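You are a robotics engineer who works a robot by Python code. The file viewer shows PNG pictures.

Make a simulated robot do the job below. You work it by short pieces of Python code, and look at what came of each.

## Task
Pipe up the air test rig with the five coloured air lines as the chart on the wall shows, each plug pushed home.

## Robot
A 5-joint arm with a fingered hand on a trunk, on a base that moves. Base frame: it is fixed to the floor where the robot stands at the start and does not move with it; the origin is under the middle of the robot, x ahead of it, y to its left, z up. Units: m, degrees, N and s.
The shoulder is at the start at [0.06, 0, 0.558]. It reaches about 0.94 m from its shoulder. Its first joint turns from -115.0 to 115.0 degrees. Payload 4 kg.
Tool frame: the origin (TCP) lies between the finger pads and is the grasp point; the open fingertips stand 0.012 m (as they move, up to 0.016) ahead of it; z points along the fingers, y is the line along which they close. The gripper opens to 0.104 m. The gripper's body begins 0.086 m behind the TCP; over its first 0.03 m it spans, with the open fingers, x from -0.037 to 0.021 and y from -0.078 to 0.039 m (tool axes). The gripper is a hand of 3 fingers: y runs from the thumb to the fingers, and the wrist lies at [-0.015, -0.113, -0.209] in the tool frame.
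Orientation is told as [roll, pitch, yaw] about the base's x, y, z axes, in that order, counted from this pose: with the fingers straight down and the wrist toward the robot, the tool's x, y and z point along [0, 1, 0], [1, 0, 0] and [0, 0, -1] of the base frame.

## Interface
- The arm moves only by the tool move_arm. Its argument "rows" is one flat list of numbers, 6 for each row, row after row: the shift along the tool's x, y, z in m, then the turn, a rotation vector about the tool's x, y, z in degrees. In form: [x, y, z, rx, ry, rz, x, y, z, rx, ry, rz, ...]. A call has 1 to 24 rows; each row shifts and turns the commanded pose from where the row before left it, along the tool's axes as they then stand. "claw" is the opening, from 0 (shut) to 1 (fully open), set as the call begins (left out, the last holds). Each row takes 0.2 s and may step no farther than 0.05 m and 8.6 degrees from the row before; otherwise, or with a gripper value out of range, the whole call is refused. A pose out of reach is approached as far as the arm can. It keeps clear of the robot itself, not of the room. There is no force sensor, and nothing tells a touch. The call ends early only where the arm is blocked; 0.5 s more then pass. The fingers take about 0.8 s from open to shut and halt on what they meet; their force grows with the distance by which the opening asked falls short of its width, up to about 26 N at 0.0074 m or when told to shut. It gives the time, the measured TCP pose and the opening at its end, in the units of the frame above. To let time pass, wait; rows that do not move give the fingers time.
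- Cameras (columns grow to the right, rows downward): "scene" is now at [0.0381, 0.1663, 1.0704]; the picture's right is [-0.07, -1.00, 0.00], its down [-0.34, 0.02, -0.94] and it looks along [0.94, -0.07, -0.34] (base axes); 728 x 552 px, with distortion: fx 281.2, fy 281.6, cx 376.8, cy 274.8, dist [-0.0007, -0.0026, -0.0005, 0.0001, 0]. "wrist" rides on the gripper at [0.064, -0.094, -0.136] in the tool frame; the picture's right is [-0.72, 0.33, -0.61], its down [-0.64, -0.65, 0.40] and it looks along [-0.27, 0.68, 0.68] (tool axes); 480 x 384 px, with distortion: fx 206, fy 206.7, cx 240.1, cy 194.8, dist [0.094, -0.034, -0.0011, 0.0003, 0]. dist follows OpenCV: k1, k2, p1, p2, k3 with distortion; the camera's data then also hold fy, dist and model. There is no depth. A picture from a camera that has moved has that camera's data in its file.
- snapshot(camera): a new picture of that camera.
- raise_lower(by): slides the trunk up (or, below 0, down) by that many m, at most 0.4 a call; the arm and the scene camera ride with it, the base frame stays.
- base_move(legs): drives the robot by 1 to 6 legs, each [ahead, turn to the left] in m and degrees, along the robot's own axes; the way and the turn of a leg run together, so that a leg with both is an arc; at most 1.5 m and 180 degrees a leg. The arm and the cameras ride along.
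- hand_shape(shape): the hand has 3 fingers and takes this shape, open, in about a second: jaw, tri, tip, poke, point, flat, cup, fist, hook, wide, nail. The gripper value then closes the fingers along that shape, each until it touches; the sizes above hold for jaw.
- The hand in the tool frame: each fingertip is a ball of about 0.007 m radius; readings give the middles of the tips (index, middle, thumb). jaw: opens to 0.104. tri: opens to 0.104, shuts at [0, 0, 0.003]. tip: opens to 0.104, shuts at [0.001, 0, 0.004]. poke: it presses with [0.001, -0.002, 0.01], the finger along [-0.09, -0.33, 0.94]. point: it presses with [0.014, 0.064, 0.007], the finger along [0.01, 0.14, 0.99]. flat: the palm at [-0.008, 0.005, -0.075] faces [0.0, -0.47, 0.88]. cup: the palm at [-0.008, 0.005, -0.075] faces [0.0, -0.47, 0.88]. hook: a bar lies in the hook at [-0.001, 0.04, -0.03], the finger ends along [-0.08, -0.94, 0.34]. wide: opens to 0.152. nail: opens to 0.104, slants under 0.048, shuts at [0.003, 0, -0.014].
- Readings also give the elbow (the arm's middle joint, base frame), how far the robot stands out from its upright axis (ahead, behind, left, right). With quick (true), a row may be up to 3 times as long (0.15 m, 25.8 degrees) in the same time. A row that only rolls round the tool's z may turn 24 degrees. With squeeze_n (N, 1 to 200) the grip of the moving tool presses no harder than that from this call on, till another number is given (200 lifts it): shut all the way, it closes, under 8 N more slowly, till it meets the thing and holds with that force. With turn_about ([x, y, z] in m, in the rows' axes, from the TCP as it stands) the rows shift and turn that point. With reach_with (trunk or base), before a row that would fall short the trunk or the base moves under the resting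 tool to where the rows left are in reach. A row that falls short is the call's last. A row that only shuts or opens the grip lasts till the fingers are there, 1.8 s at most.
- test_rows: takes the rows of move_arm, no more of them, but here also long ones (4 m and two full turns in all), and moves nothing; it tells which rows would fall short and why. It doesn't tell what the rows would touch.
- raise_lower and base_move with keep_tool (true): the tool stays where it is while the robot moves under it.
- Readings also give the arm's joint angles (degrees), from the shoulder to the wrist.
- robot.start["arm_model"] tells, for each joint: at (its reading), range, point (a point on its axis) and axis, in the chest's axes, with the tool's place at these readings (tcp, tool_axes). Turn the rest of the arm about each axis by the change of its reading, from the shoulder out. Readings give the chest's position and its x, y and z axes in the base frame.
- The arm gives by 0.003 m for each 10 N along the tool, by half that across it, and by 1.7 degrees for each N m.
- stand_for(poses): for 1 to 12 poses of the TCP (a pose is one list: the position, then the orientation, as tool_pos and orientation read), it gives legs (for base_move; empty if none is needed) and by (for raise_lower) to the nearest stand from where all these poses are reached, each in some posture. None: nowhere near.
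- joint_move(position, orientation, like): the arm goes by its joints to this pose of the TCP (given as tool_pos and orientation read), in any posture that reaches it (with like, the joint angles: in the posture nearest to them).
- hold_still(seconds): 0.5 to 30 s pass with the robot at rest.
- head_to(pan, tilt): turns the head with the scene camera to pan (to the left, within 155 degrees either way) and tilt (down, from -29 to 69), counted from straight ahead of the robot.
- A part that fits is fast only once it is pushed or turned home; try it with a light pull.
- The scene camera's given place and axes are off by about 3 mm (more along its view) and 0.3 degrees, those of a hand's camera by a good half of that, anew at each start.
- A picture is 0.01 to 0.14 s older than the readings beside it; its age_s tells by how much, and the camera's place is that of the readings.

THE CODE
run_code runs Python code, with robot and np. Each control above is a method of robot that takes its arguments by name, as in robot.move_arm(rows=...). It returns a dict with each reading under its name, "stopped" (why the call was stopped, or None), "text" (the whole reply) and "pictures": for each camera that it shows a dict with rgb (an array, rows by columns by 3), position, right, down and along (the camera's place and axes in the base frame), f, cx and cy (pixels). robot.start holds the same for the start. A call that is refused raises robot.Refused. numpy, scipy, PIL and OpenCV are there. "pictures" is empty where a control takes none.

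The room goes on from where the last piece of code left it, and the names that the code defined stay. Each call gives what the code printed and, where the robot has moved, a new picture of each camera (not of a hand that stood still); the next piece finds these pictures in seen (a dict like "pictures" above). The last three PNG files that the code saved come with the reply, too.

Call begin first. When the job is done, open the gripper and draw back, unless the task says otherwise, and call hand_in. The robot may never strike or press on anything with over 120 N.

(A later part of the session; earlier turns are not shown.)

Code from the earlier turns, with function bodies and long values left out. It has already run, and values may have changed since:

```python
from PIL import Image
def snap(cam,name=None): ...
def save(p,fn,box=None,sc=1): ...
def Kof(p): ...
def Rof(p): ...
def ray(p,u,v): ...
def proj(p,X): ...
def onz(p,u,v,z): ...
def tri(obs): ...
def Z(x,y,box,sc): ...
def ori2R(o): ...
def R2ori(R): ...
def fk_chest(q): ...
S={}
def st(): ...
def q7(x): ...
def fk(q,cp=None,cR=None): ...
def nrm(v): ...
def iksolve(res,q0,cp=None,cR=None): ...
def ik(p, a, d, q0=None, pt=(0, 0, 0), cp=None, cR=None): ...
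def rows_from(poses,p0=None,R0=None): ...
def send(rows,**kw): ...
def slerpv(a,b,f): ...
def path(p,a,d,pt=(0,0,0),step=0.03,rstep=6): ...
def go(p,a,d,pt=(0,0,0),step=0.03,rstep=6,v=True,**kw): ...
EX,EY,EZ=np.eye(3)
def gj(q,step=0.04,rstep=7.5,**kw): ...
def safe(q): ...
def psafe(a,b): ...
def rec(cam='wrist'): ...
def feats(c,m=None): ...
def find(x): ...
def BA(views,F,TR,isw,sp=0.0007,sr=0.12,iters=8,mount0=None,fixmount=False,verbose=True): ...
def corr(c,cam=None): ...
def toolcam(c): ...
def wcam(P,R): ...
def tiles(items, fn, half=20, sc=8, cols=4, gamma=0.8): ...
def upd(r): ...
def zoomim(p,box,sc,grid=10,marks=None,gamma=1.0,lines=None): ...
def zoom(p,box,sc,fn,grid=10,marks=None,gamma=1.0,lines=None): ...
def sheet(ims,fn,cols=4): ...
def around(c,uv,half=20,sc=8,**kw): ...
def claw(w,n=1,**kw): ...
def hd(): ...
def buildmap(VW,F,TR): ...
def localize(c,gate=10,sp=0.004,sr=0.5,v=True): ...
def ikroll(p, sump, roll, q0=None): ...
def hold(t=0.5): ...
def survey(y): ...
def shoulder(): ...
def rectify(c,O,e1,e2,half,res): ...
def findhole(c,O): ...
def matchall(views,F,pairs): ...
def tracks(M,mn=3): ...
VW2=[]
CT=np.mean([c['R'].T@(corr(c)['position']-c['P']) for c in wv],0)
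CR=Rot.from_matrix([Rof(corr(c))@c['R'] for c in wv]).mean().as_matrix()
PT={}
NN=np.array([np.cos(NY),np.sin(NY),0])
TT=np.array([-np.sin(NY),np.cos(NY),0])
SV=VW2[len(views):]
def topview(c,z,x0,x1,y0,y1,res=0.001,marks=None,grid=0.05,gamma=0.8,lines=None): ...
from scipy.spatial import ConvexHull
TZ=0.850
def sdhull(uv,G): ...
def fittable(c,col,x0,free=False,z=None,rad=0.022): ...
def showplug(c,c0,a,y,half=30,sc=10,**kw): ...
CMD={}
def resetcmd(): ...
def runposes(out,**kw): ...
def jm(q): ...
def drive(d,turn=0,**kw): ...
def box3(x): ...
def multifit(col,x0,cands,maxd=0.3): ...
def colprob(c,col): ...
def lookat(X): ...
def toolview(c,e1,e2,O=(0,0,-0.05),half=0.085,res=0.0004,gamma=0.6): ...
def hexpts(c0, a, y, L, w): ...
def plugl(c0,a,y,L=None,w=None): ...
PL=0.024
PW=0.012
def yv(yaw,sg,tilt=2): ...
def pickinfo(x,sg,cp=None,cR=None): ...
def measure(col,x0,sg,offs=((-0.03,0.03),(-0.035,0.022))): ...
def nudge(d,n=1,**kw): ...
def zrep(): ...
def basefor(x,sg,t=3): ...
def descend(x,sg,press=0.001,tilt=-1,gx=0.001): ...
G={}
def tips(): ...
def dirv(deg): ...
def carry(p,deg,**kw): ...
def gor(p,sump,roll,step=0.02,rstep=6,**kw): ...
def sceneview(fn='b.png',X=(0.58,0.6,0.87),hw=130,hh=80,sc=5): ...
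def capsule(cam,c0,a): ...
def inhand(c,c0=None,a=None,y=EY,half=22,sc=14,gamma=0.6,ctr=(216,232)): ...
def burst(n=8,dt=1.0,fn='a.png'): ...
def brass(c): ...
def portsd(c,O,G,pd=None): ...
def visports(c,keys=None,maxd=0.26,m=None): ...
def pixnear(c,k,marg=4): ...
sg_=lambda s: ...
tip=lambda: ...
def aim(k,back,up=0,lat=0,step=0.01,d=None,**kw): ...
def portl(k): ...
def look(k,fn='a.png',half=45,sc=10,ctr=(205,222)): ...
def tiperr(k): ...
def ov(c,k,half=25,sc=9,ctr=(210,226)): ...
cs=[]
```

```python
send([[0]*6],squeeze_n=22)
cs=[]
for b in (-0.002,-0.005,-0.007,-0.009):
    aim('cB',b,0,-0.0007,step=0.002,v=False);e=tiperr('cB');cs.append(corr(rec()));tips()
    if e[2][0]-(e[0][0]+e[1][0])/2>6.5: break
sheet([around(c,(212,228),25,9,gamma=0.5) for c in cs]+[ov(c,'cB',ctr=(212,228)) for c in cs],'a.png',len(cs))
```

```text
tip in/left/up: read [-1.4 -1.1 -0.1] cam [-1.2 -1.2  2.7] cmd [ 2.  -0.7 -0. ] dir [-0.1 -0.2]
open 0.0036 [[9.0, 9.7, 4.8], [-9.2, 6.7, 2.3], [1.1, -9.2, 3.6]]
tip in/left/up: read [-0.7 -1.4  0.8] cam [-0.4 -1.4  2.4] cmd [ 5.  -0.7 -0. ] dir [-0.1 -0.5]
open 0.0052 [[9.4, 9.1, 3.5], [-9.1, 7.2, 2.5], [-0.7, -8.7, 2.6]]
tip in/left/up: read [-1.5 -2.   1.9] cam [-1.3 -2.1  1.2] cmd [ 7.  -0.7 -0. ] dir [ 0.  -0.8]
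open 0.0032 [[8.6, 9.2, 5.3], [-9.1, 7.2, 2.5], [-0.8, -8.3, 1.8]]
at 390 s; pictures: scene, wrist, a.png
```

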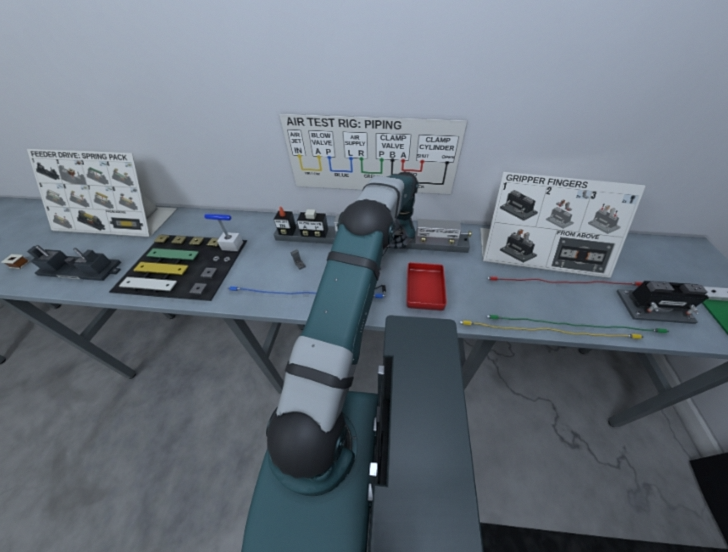

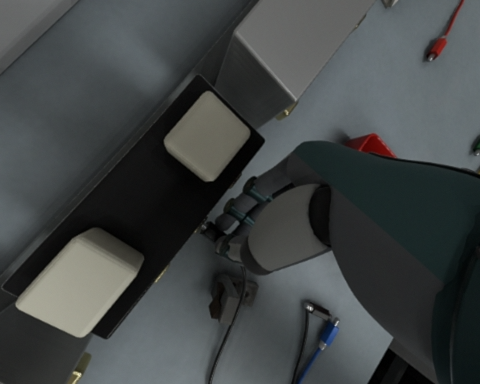

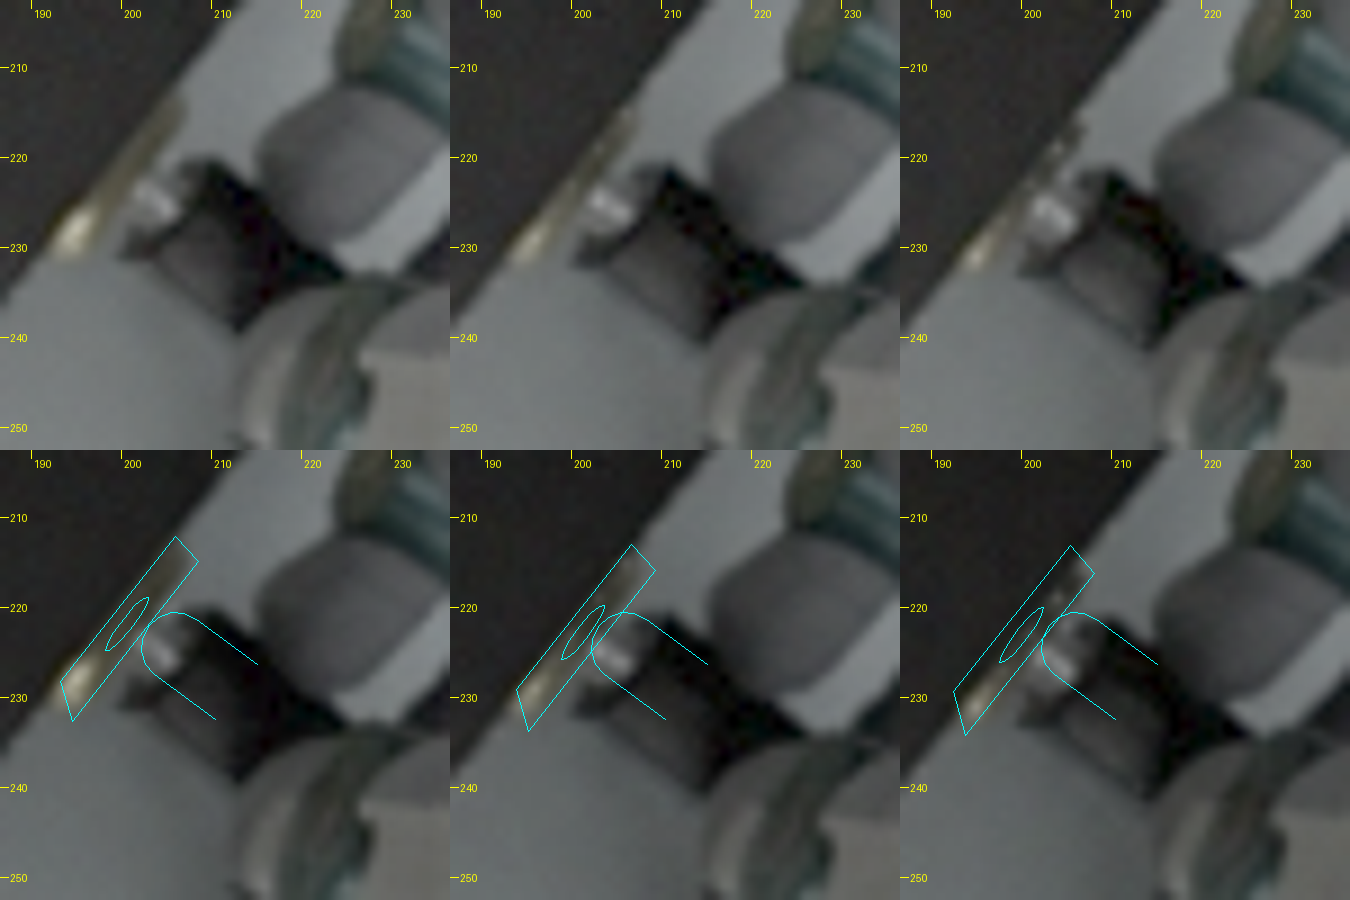

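```python
aim('cB',0.0,0,-0.0007,step=0.003,v=False);hold()
claw(0.024);hold();c1=corr(rec())
nudge(CMD['R']@np.array([0,0,-0.03])-NN*0.004,4)
gor([0.64,0.44,0.97],165,60)
V=[]
for p_,sp,ro in [([0.645,0.43,0.95],165,65),([0.63,0.42,0.95],148,30),([0.66,0.40,0.945],172,85)]:
    gor(p_,sp,ro);hold();V.append(corr(rec()))
def seated(k,gap=0.0): return PT[k]-NN*(gap+PL/2)
def showseat(c,k,gap=0.0,half=32,sc=9,gamma=0.55,lines=True):
    c0=seated(k,gap);H=hexpts(c0,NN,TT,PL,PW);uv=proj(c,H);h=ConvexHull(uv).vertices
    return around(c,proj(c,PT[k]-NN*0.01),half,sc,gamma=gamma,lines=[uv[list(h)+[h[0]]]]+[proj(c,l) for l in portl(k)[:1]] if lines else None)
sheet([showseat(c,'cB',lines=False) for c in V]+[showseat(c,'cB',0.003) for c in V],'a.png',3)
```

```text
at 403 s; pictures: scene, wrist, a.png
```

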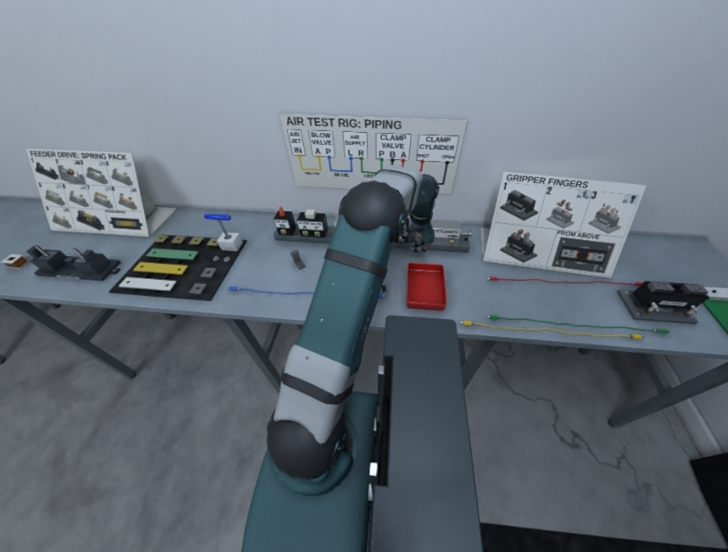

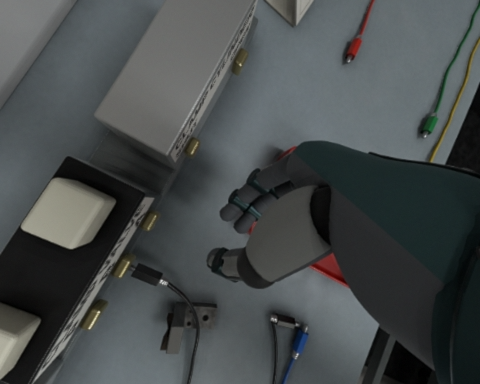

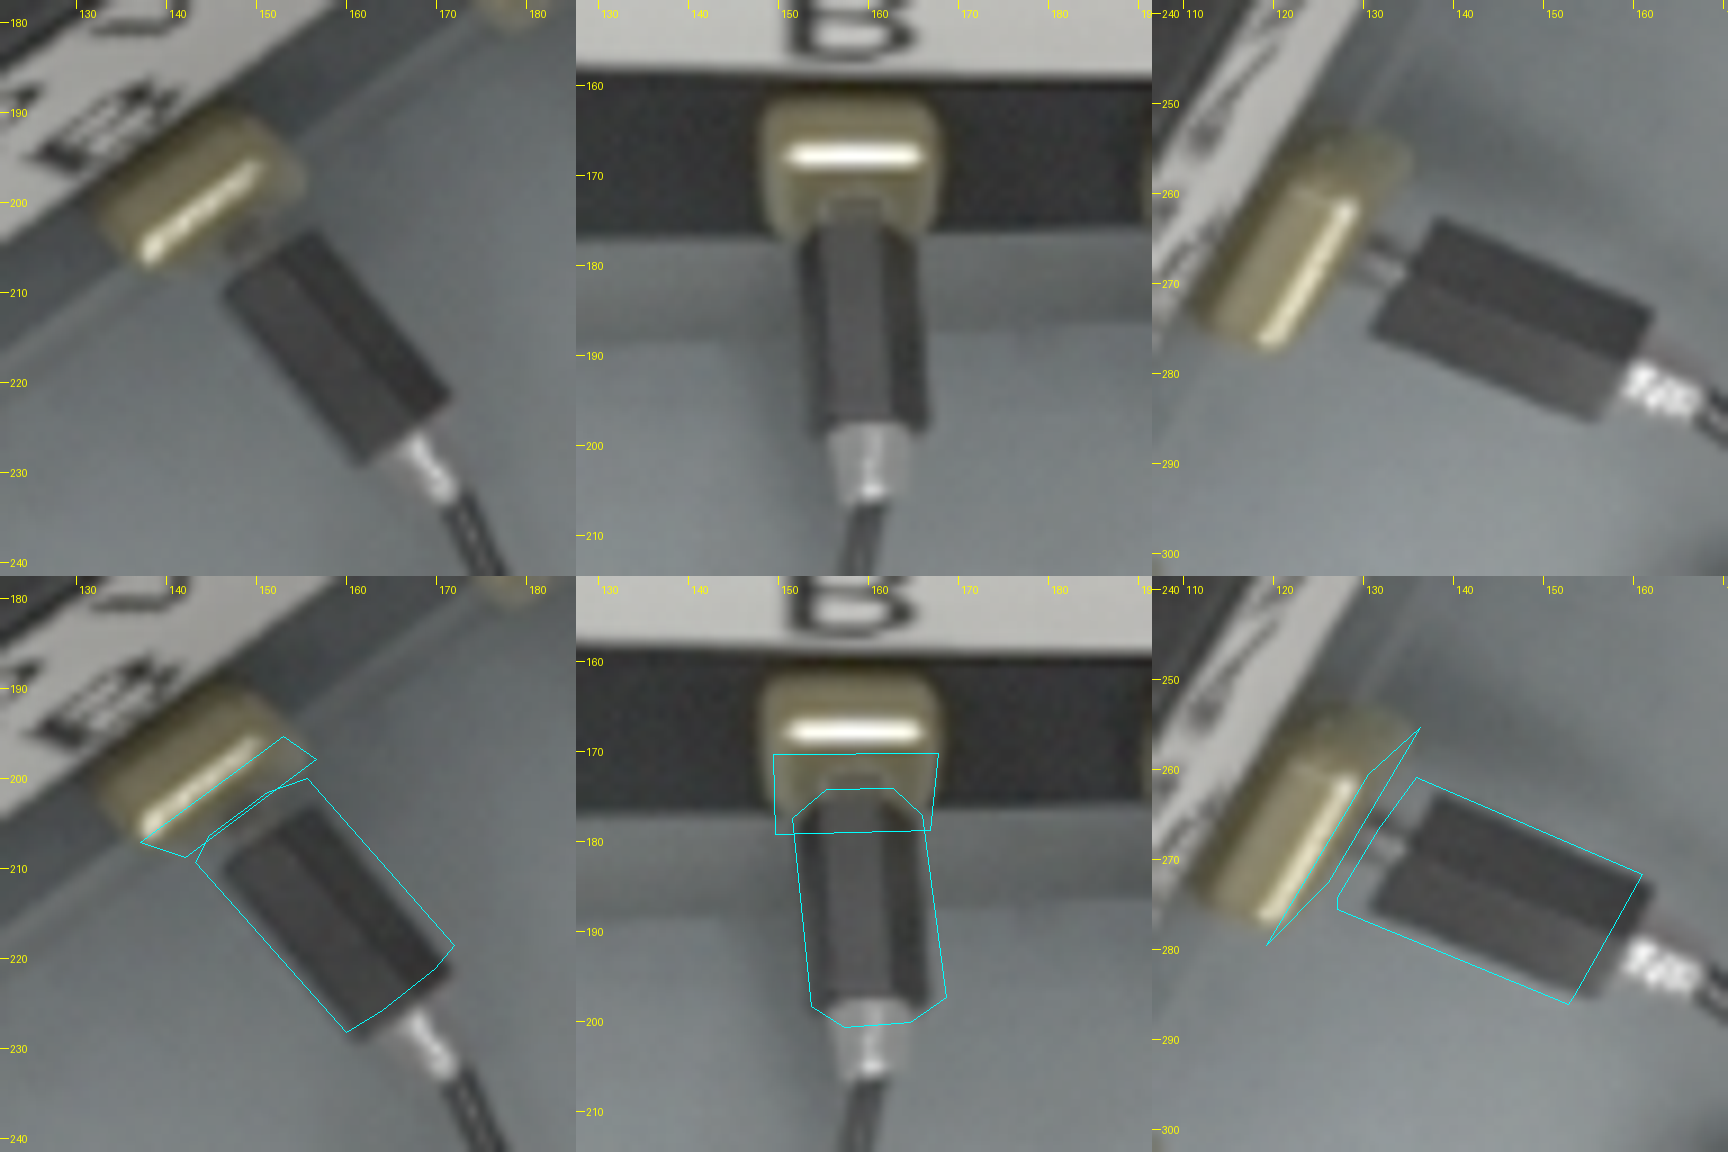

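```python
gor([0.56,0.40,0.97],160,50);gor([0.52,0.42,0.95],150,25);hold();c=corr(rec());V.append(c)
sheet([topview(V[2],0.856,0.42,0.70,0.36,0.68,0.0004,grid=0.02),topview(c,0.856,0.42,0.70,0.36,0.68,0.0004,grid=0.02)],'a.png')
```

```text
at 406 s; pictures: scene, wrist, a.png
```

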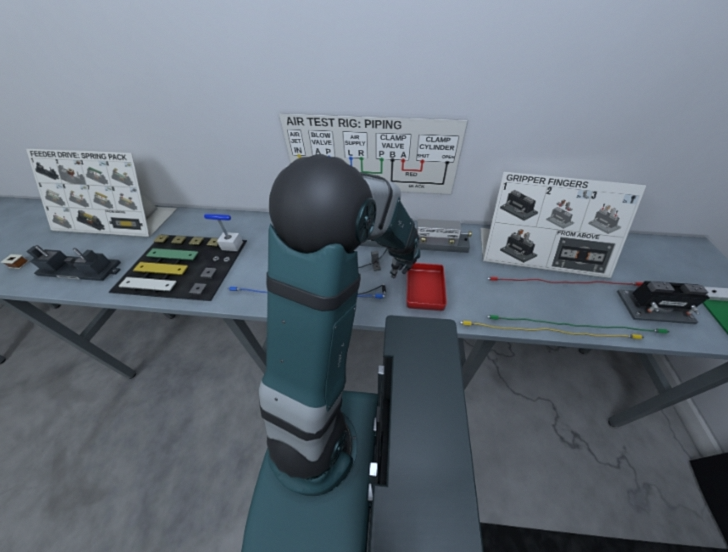

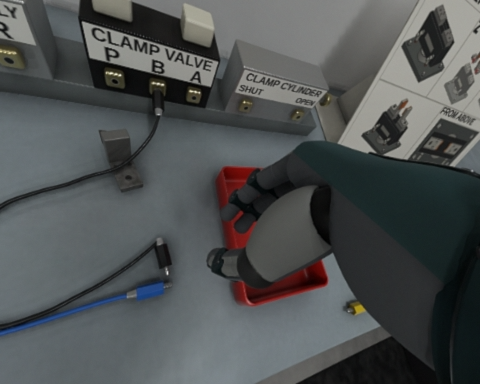

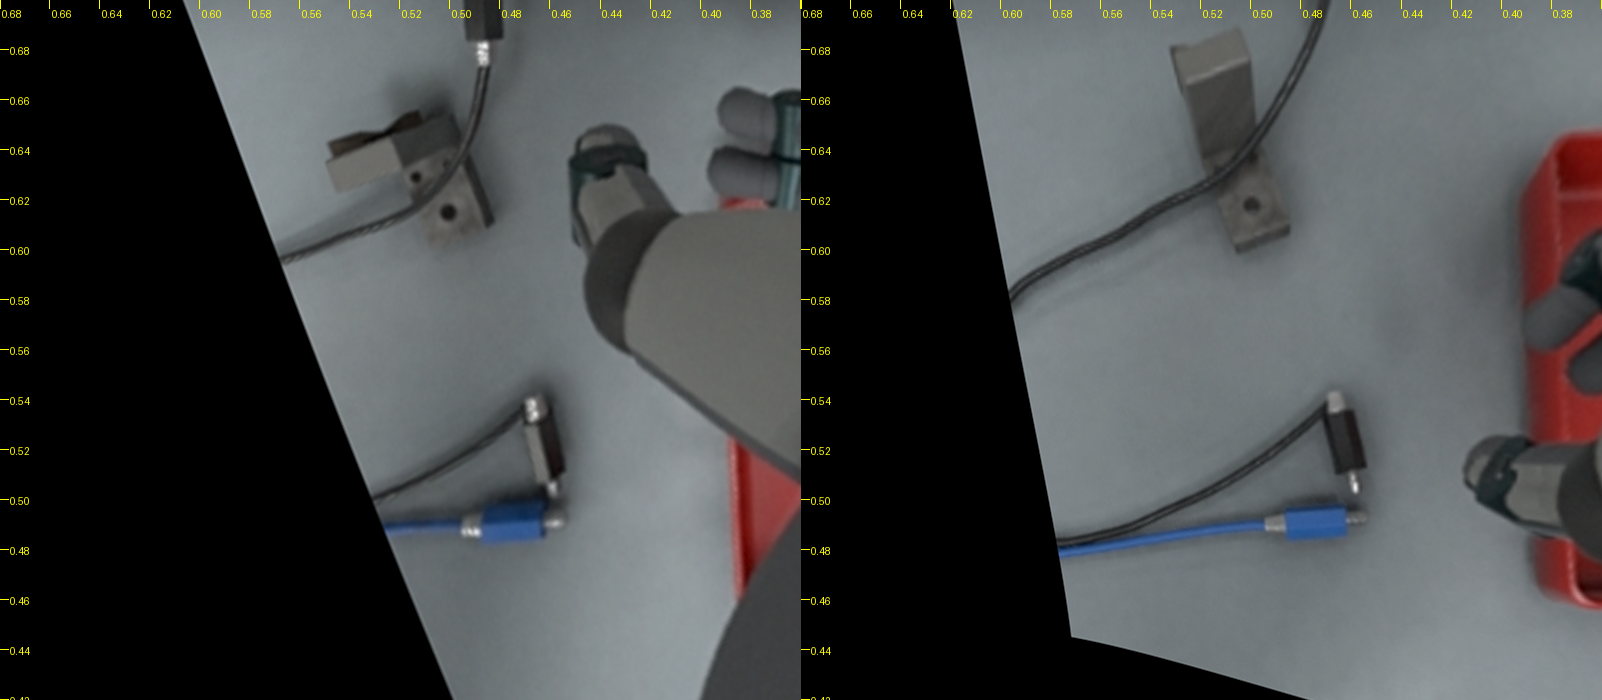

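```python
x=fittable(c,'black',[0.524,0.462,np.radians(-168)]);print(x,np.degrees(x[2]))
BALL=np.array([0.0016,0.0003,0.0034])
def pokepath(ptsxy,h=0.0092):
    P=[np.array([p[0],p[1],TZ+h]) for p in ptsxy]
    go(P[0]+[0,0,0.05],EZ,-EZ,BALL,v=False);go(P[0],EZ,-EZ,BALL,step=0.012)
    out=[];q=S['q']
    for p in P[1:]:
        q,e=ik(p,EZ,-EZ,q,BALL);assert e<1e-4;Pp,R,_=fk(q);out.append((Pp,R,q))
    runposes(out);hold();nudge([0,0,0.05],3)
def swing(x,to,rad=0.029):
    a=np.array([np.cos(x[2]),np.sin(x[2])]);pv=x[:2]-a*0.020;d=(np.radians(to)-x[2]+np.pi)%(2*np.pi)-np.pi;s_=np.sign(d)
    a0=x[2]-s_*np.arcsin(0.0185/rad);a1=x[2]+d-s_*np.arcsin(0.013/rad);n=int(abs(a1-a0)*rad/0.003)+2
    return [pv+rad*np.array([np.cos(t),np.sin(t)]) for t in np.linspace(a0,a1,n)]
pp=swing(x,-92);print(pp[0],pp[-1])
upd(robot.hand_shape(shape='poke'));tips()
pokepath(pp)
gor([0.53,0.41,0.945],150,20);hold();c=corr(rec())
topview(c,0.856,0.42,0.70,0.36,0.68,0.0004,grid=0.02).save('a.png')
```

```text
[ 0.5232  0.4627 -2.8998] -166.14694314466988
[0.5165 0.4801] [0.5287 0.442 ]
open 0.0 [[2.0, 4.5, 4.4], [-8.5, -3.3, -45.0], [11.7, -0.2, -38.0]]
go err mm [-0.7477  0.2366  0.0917] deg 0.30 q [100.3  26.9 129.1 -13.3  -0.4] open 0.0
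at 418 s; pictures: scene, wrist, a.png
```

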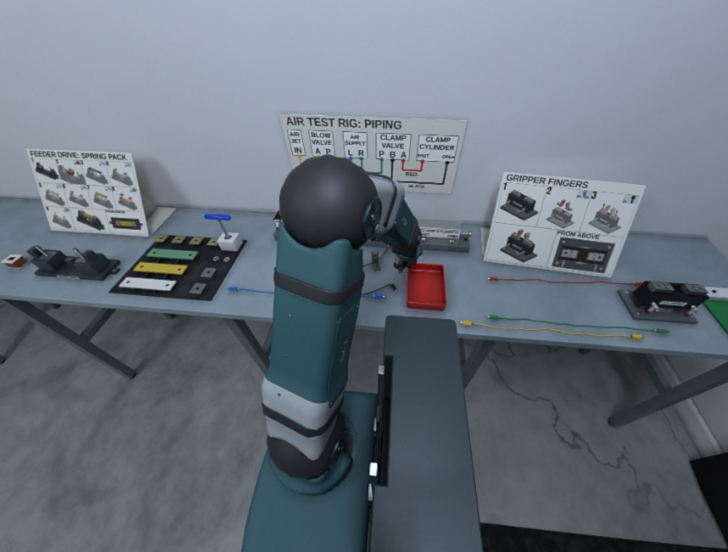

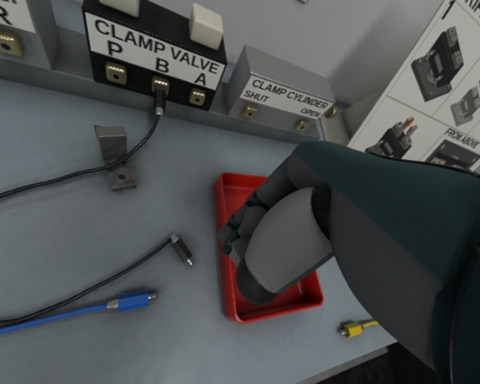

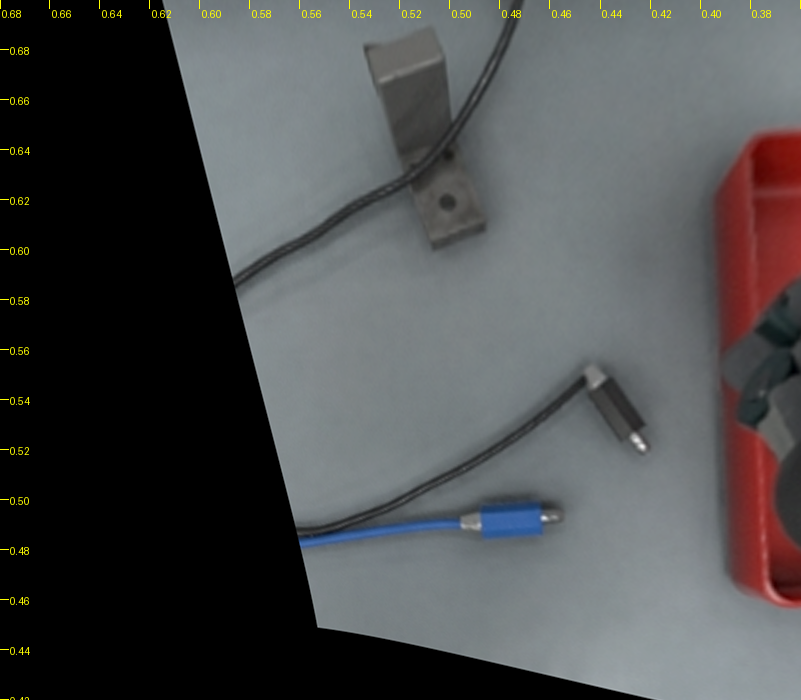

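```python
BALL=np.array([0.002,0.0045,0.0044])
x=fittable(c,'black',[0.536,0.433,np.radians(-146)]);print(x,np.degrees(x[2]))
def swing(x,to,rad=0.0255,back=0.006):
    a=np.array([np.cos(x[2]),np.sin(x[2])]);pv=x[:2]-a*back;d=(np.radians(to)-x[2]+np.pi)%(2*np.pi)-np.pi;s_=np.sign(d)
    a0=x[2]-s_*np.arcsin(0.016/rad);a1=x[2]+d-s_*np.arcsin(0.0095/rad);n=int(abs(a1-a0)*rad/0.003)+2
    return [pv+rad*np.array([np.cos(t),np.sin(t)]) for t in np.linspace(a0,a1,n)]
pp=swing(x,-90);print(pp[0],pp[-1])
pokepath(pp,h=0.0088)
gor([0.53,0.40,0.945],150,20);hold();c=corr(rec())
topview(c,0.856,0.42,0.70,0.36,0.68,0.0004,grid=0.02).save('a.png')
```

```text
[ 0.5365  0.4335 -2.528 ] -144.84628696402567
[0.5159 0.4386] [0.5319 0.4132]
go err mm [ 0.7789  1.2811 -0.5843] deg 0.20 q [105.1  27.  129.2 -13.7   0. ] open 0.0
at 427 s; pictures: scene, wrist, a.png
```

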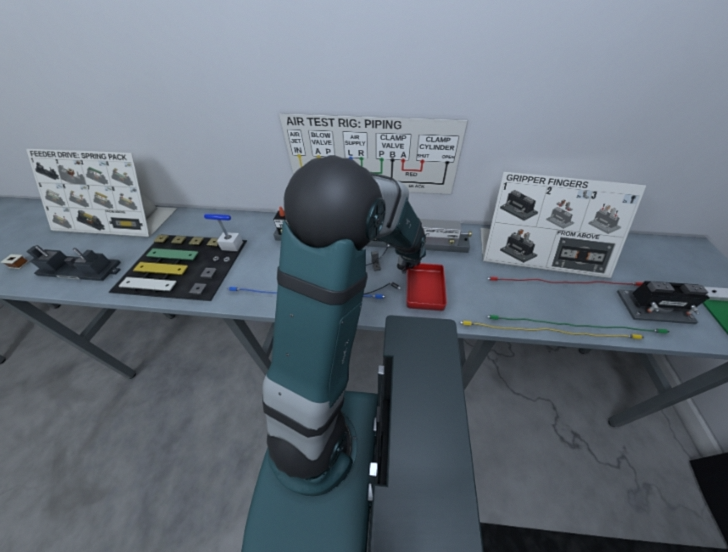

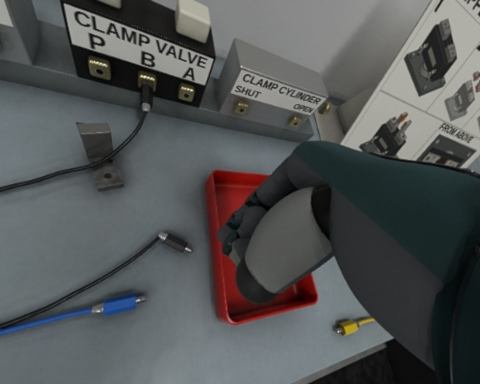

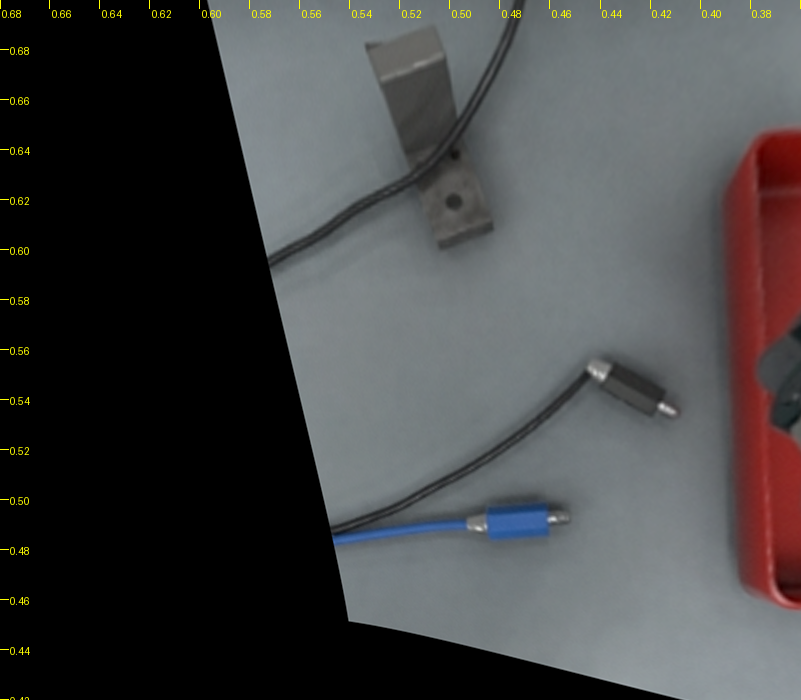

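```python
x=fittable(c,'black',[0.545,0.426,np.radians(-119)]);print(x,np.degrees(x[2]))
pp=swing(x,-86,rad=0.039,back=0.020);print(pp[0],pp[-1])
pokepath(pp,h=0.0088)
gor([0.53,0.40,0.945],150,20);upd(robot.hand_shape(shape='tri'));claw(0.028,squeeze_n=200);hold();c=corr(rec())
topview(c,0.856,0.42,0.70,0.36,0.68,0.0004,grid=0.02).save('a.png')
x=fittable(c,'black',[0.552,0.424,np.radians(-92)]);print(x,np.degrees(x[2]))
def pickinfo(x,sg,cp=None,cR=None):
    a,y=yv(x[2],sg,-1);pt=np.array([0.001*sg,0,0.005])
    q,e=ik([x[0],x[1],TZ+0.006],EY,y,q7([90,20,110,15,0]),pt,cp,cR);P,R,_=fk(q,cp,cR)
    return q,e,np.degrees(np.arcsin(R[:,2]@a))
print(pickinfo(x,-1),basefor(x,-1))
```

```text
[ 0.5449  0.4266 -2.0675] -118.46163602008252
[0.5234 0.4205] [0.5476 0.4058]
go err mm [-2.575   2.0732  1.693 ] deg 0.20 q [107.1  27.7 127.1 -12.1  -0.2] open 0.0
[ 0.5533  0.4246 -1.5251] -87.38146960837004
(array([104.2616,  31.4297,   0.    , 119.9997,   0.    ,  -9.01  , -17.0376]), 7.063650628903742e-14, np.float64(10.07874564241159)) (np.float64(-0.09258916566311033), (array([ 95.0517,  30.1436,   0.    , 122.3204,   0.    ,  -8.9408,  -5.4163]), 1.9511734402631084e-12, np.float64(3.00000000001223)))
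at 439 s; pictures: scene, wrist, a.png
```

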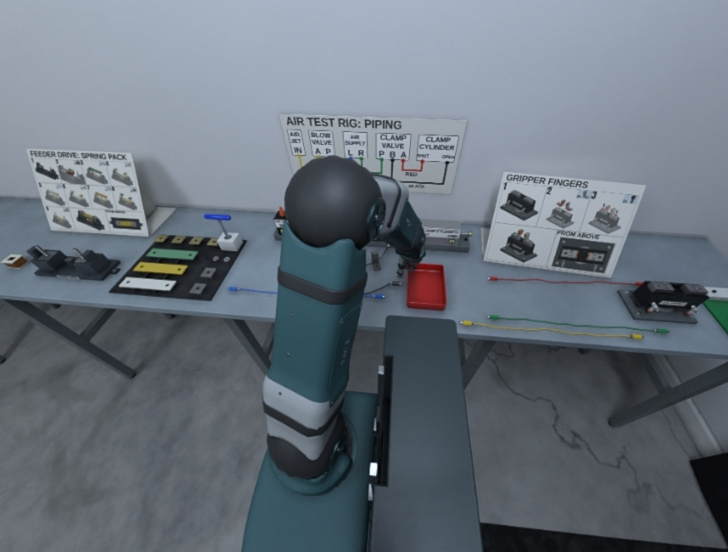

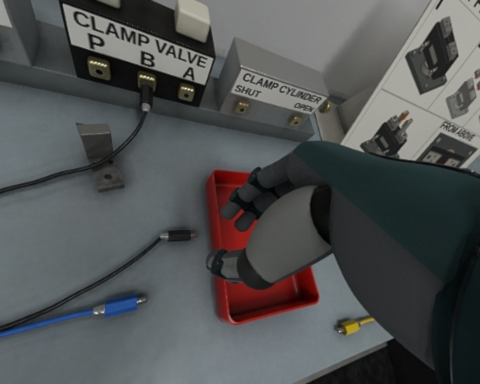

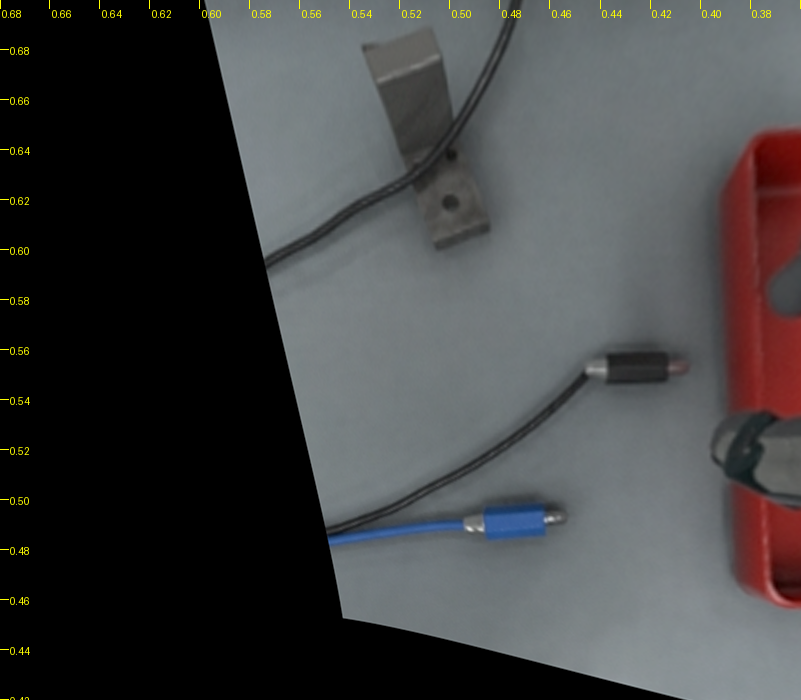

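```python
drive(-0.08)
def reaim():
    jm(ikroll(S['p'],S['q'][1]+S['q'][3]+S['q'][5],S['q'][6])[0])
x=measure('black',x,-1,offs=((-0.015,0.05),(-0.012,0.045),(-0.005,0.045)));print(pickinfo(x,-1))
def grip(x,sg,gx=0.001,f=14):
    descend(x,sg,gx=gx);cs=[rec()]
    claw(0,squeeze_n=5);hold();cs.append(rec())
    claw(0,squeeze_n=f);hold();nudge([0,0,0.012],4);hold();tips();cs.append(rec())
    sheet([inhand(c,G['c'],G['a'],half=28,sc=9,ctr=(222,236)) for c in cs],'b.png',3)
a_,y_=yv(x[2],-1,-1);go([x[0],x[1],TZ+0.05],EY,y_,(0,0,0.005))
grip(x,-1,gx=0.002)
```

```text
fit [0.5523 0.423 ] -85.5 read err [-0.3  2.2 -0.9]
fit [0.5537 0.4234] -81.5 read err [-0.6  0.8  0.7]
fit [0.5526 0.4248] -89.3 read err [ 0.   1.7 -1. ]
(array([ 96.443 ,  30.1566,   0.    , 122.0404,   0.    ,  -8.9161,  -9.4434]), 1.5083908952118205e-12, np.float64(5.4017033353347506))
go err mm [ 0.1653 -0.0125 -0.1757] deg 0.30 q [ 96.5  24.1 122.   -2.5  -9.5] open 0.0275
err [0.4 0.3 0.5]
at [1.7 2.3 2.7] tips z [7.5, 10.1, 11.3]
plug in tool [-0.0039 -0.0018  0.0079] [-0.9954 -0.001   0.0959]
open 0.0073 [[8.6, 9.9, 4.0], [-7.8, 9.3, 4.6], [0.4, -12.4, 3.1]]
at 454 s; pictures: scene, wrist, a.png, b.png
```

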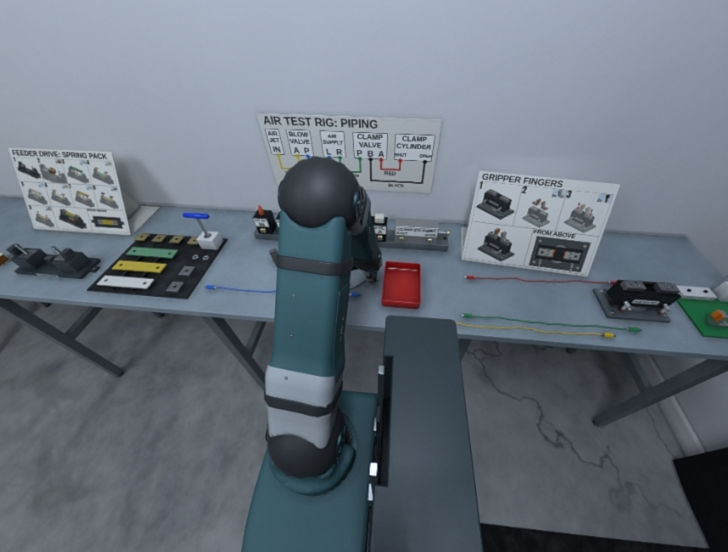

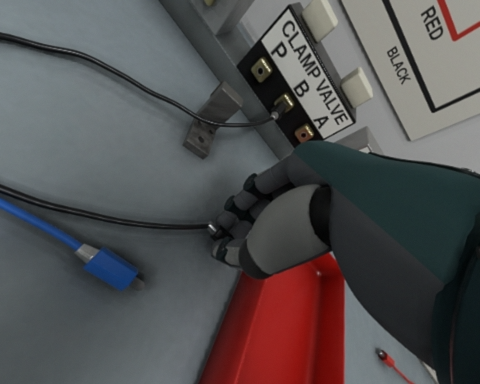

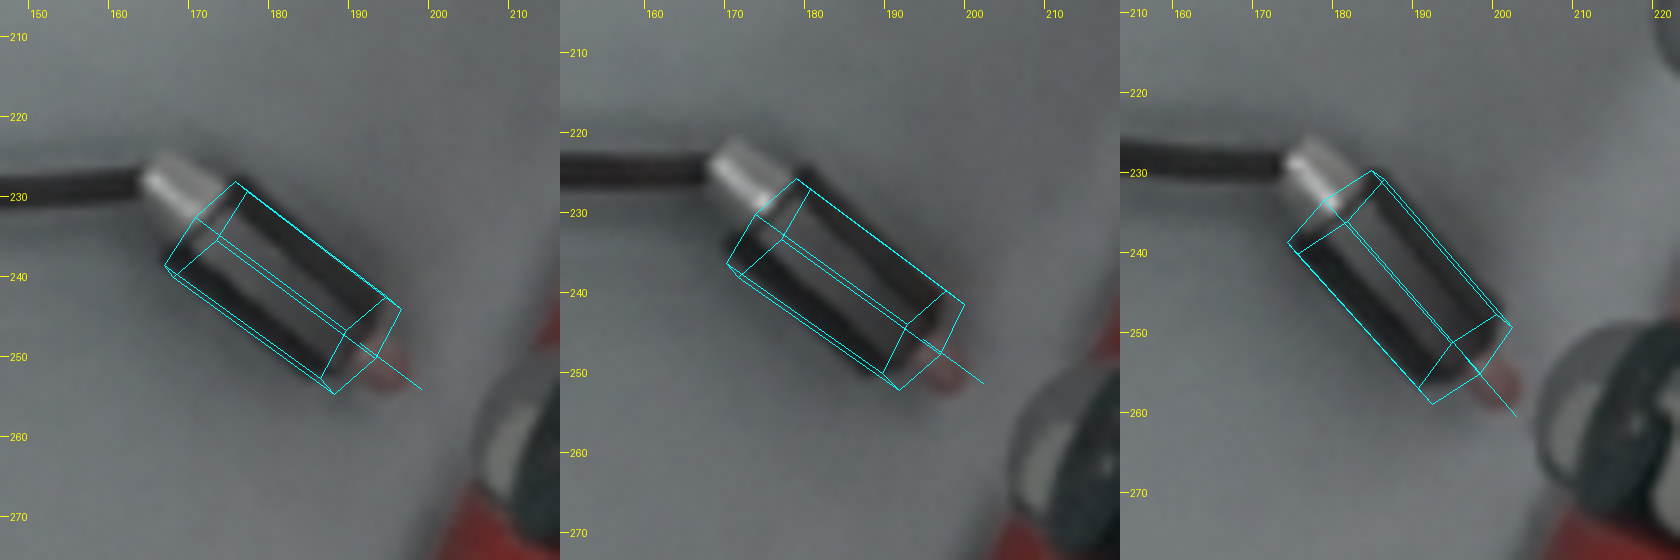

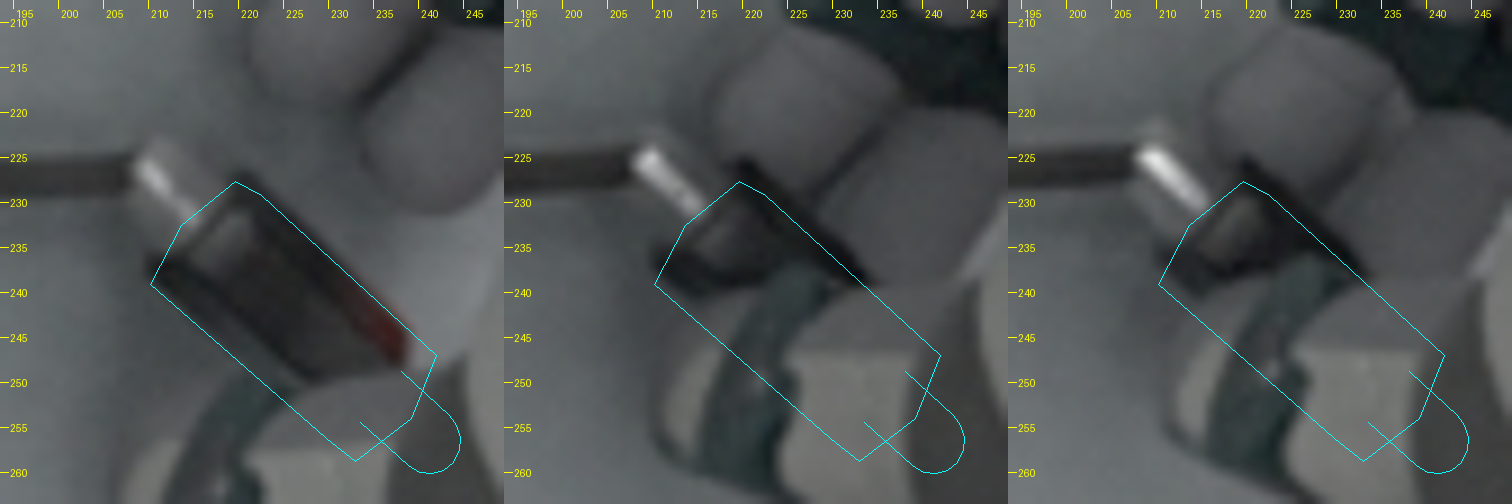

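```python
G['c']=np.array([-0.0025,-0.0003,0.0066]);G['a']=nrm([-0.9954,0,0.096])
gor([0.555,0.43,0.94],150,-12)
gor([0.565,0.42,0.96],172,-80)
drive(-0.16);print(shoulder(),hd());hold()
aim('OPEN',0.05,0.05,step=0.015);hold();c=corr(rec());tips()
sheet([inhand(c,G['c'],G['a'],half=28,sc=9,ctr=(222,236)),ov(c,'OPEN',half=70,sc=5,ctr=(260,270))],'a.png')
```

```text
[0.0531 0.2862 1.0961] 93.65789305817526
go err mm [ 0.4962 -2.1601 -1.1535] deg 0.29 q [ 94.3  42.8  73.5  59.2 -96.4] open 0.007
open 0.007 [[8.6, 9.9, 4.0], [-7.8, 9.3, 4.6], [0.4, -12.4, 3.1]]
at 463 s; pictures: scene, wrist, a.png
```

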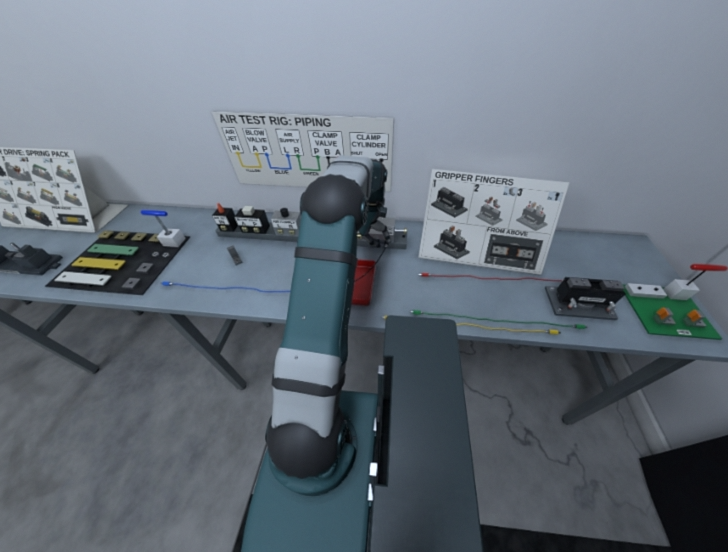

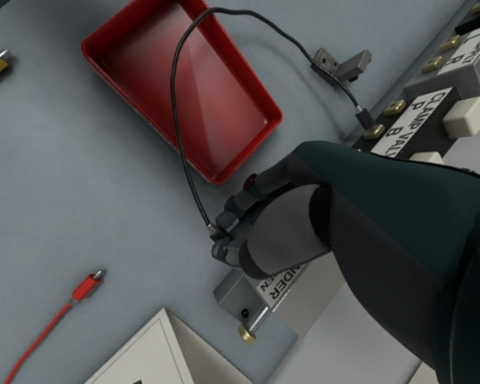

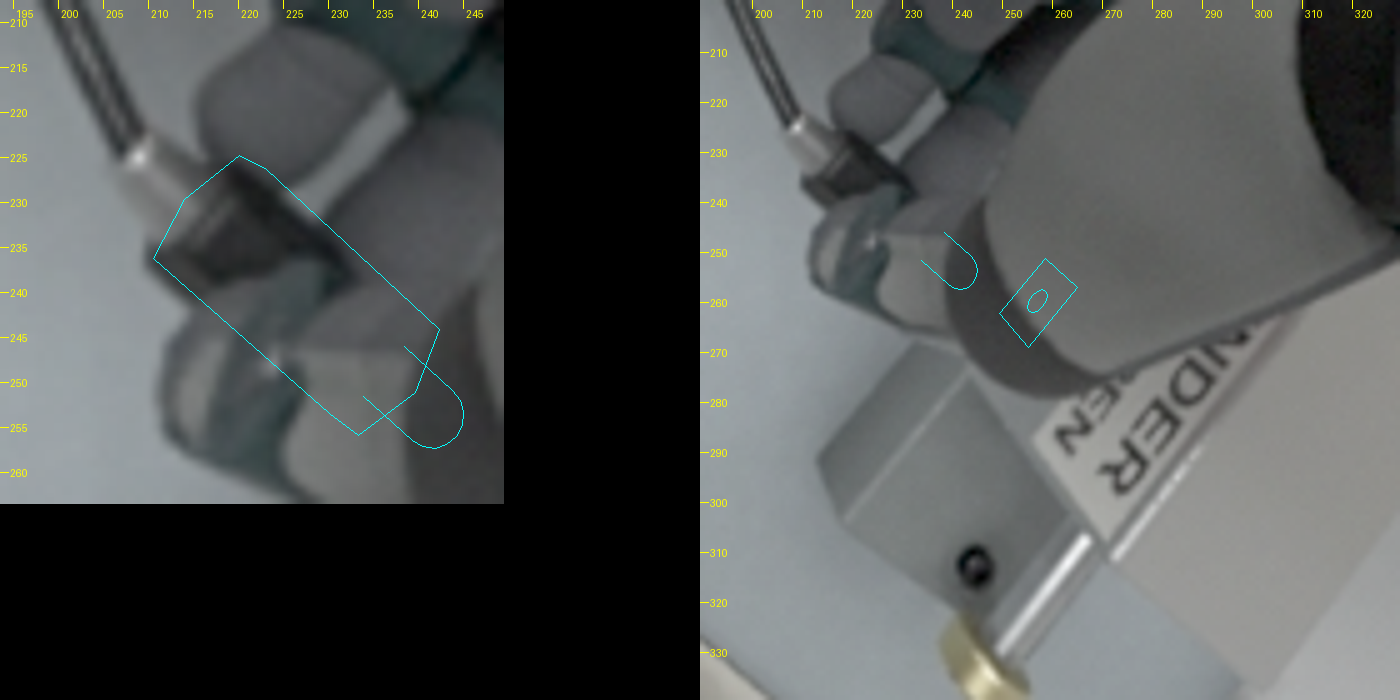

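```python
def holeoff(c,k):
    X,im=findhole(c,PT[k])
    return (None if X is None else (1000*np.array([(X-PT[k])@TT,(X-PT[k])[2]])).round(1)),Image.fromarray(im).resize((242,242))
ims=[]
for c in [SV[0]]+[VW2[i] for i in(3,6,10,11)]:
    o,im=holeoff(c,'OPEN');print(o,proj(c,PT['OPEN']).round());ims.append(im)
for b,u,l in((0.04,0.045,0.055),(0.02,0.02,0.05),(0.012,0.012,0.045)):
    aim('OPEN',b,u,l,step=0.015,v=False);hold();c=corr(rec());o,im=holeoff(c,'OPEN');print(o,proj(c,PT['OPEN']).round(),(1000*(S['p']-CMD['p'])).round(1));ims.append(im)
sheet(ims,'a.png',4)
```

```text
[0.3 0.2] [241. 186.]
[0.2 0.3] [ 80. 338.]
[0.2 0.4] [192. 188.]
[-0.3  0.1] [33. 67.]
[0.  0.2] [197.  56.]
[0.5 0.7] [217. 298.] [ 2.4 -0.7 -0.1]
[-0.7  1.4] [214. 297.] [ 0.7  0.1 -0.2]
[-0.3  0.5] [214. 294.] [ 1.7 -1.9 -1.1]
at 468 s; pictures: scene, wrist, a.png
```

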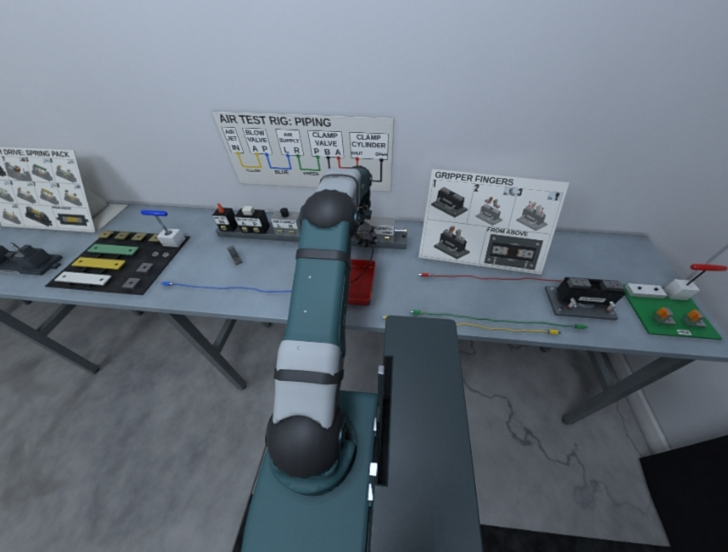

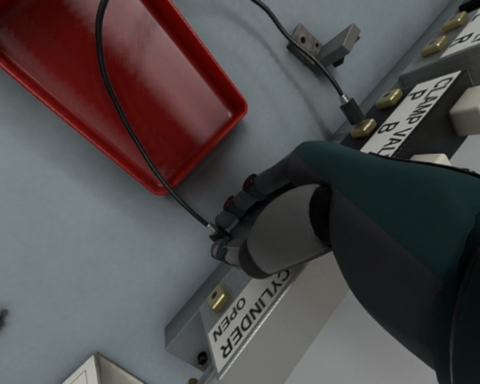

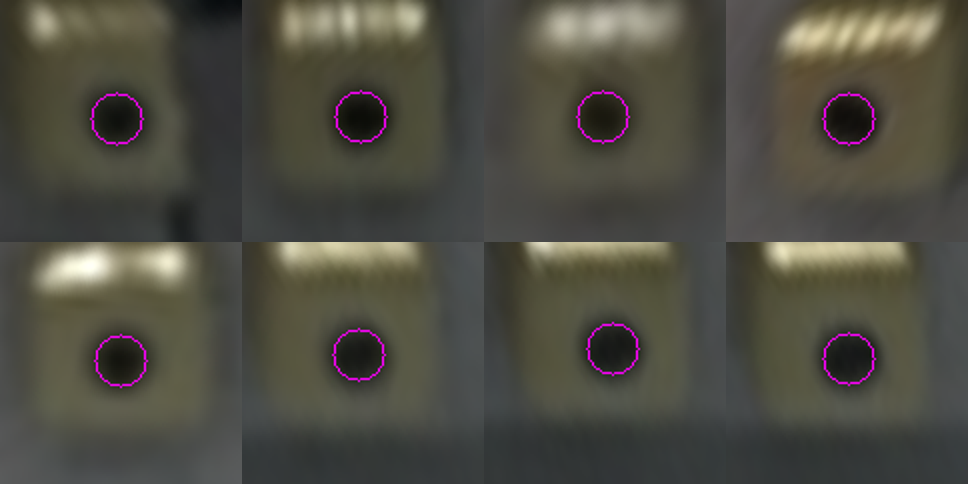

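```python
def terr(k):
    hold();c=corr(rec());S['c']=c;e1=S['p']+S['R']@tip()-PT[k];e2=c['position']+Rof(c).T@CR@(tip()-CT)-PT[k];e3=CMD['p']+CMD['R']@tip()-PT[k]
    f=lambda e:np.array([e@NN,e@TT,e[2]]);return (f(e1)+f(e2))/2,f(e3)
def lineup(k,backs=(0.010,0.008,0.006,0.004)):
    b=np.zeros(3);es=[]
    for i,bk in enumerate(backs):
        aim(k,bk+b[0],-b[2],-b[1],step=0.008,v=False);m,cm=terr(k);es.append(m-cm);b=np.mean(es,0)
    print('bias',(1000*np.array(es)).round(1).tolist(),(1000*b).round(1));G['b']=b
def pushin(k,depths,maxlag=0.0065,lat=0,up=0,ctr=(215,230),fn='a.png'):
    b=G['b'];cs=[]
    for d in depths:
        aim(k,-d+b[0],up-b[2],lat-b[1],step=0.002,v=False);m,cm=terr(k);cs.append(S['c'])
        print('want %.1f'%(1000*d),'got',(1000*m).round(1),'lag %.1f'%(1000*(d-m[0])),'pitch %.1f'%np.degrees(np.arcsin((S['R']@G['a'])[2])),end=' ');tips()
        if d-m[0]>maxlag: break
    sheet([around(c,ctr,24,8,gamma=0.55,lines=[proj(toolcam(c),hexpts(G['c'],G['a'],EY,PL,PW)[[0,1,2,3,4,5,0]] if G['a'][0]>0 else hexpts(G['c'],G['a'],EY,PL,PW)[[6,7,8,9,10,11,6]])]) for c in cs],fn,4)
aim('OPEN',0.012,0.004,0.0,step=0.012,v=False)
lineup('OPEN')
pushin('OPEN',[-0.001,0.001,0.003,0.005,0.007,0.009],maxlag=0.004)
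```

```text
bias [[1.1, -0.1, 0.6], [1.9, -0.4, 0.6], [1.3, 0.8, 0.8], [2.3, 0.2, 0.7]] [1.7 0.1 0.7]
want -1.0 got [-0.8  0.5 -0.4] lag -0.2 pitch 0.2 open 0.006 [[8.6, 9.9, 4.0], [-7.8, 9.3, 4.6], [0.4, -12.4, 3.1]]
want 1.0 got [ 0.1 -1.4  0.1] lag 0.9 pitch 0.2 open 0.006 [[8.6, 9.9, 4.0], [-7.8, 9.3, 4.6], [0.4, -12.4, 3.1]]
want 3.0 got [2.3 0.1 1.1] lag 0.7 pitch 0.2 open 0.006 [[8.6, 9.9, 4.0], [-7.8, 9.3, 4.6], [0.4, -12.4, 3.1]]
want 5.0 got [4.4 0.9 1.2] lag 0.6 pitch 0.2 open 0.006 [[8.6, 9.9, 4.0], [-7.8, 9.3, 4.6], [0.4, -12.4, 3.1]]
want 7.0 got [5.4 0.4 0.8] lag 1.6 pitch 0.2 open 0.0056 [[9.5, 10.4, 4.2], [-8.4, 10.1, 4.5], [0.3, -10.5, 3.5]]
want 9.0 got [ 6.   0.6 -0.4] lag 3.0 pitch -0.1 open 0.0061 [[9.5, 10.4, 4.2], [-9.6, 10.5, 4.2], [1.1, -11.0, 3.2]]
at 480 s; pictures: scene, wrist, a.png
```

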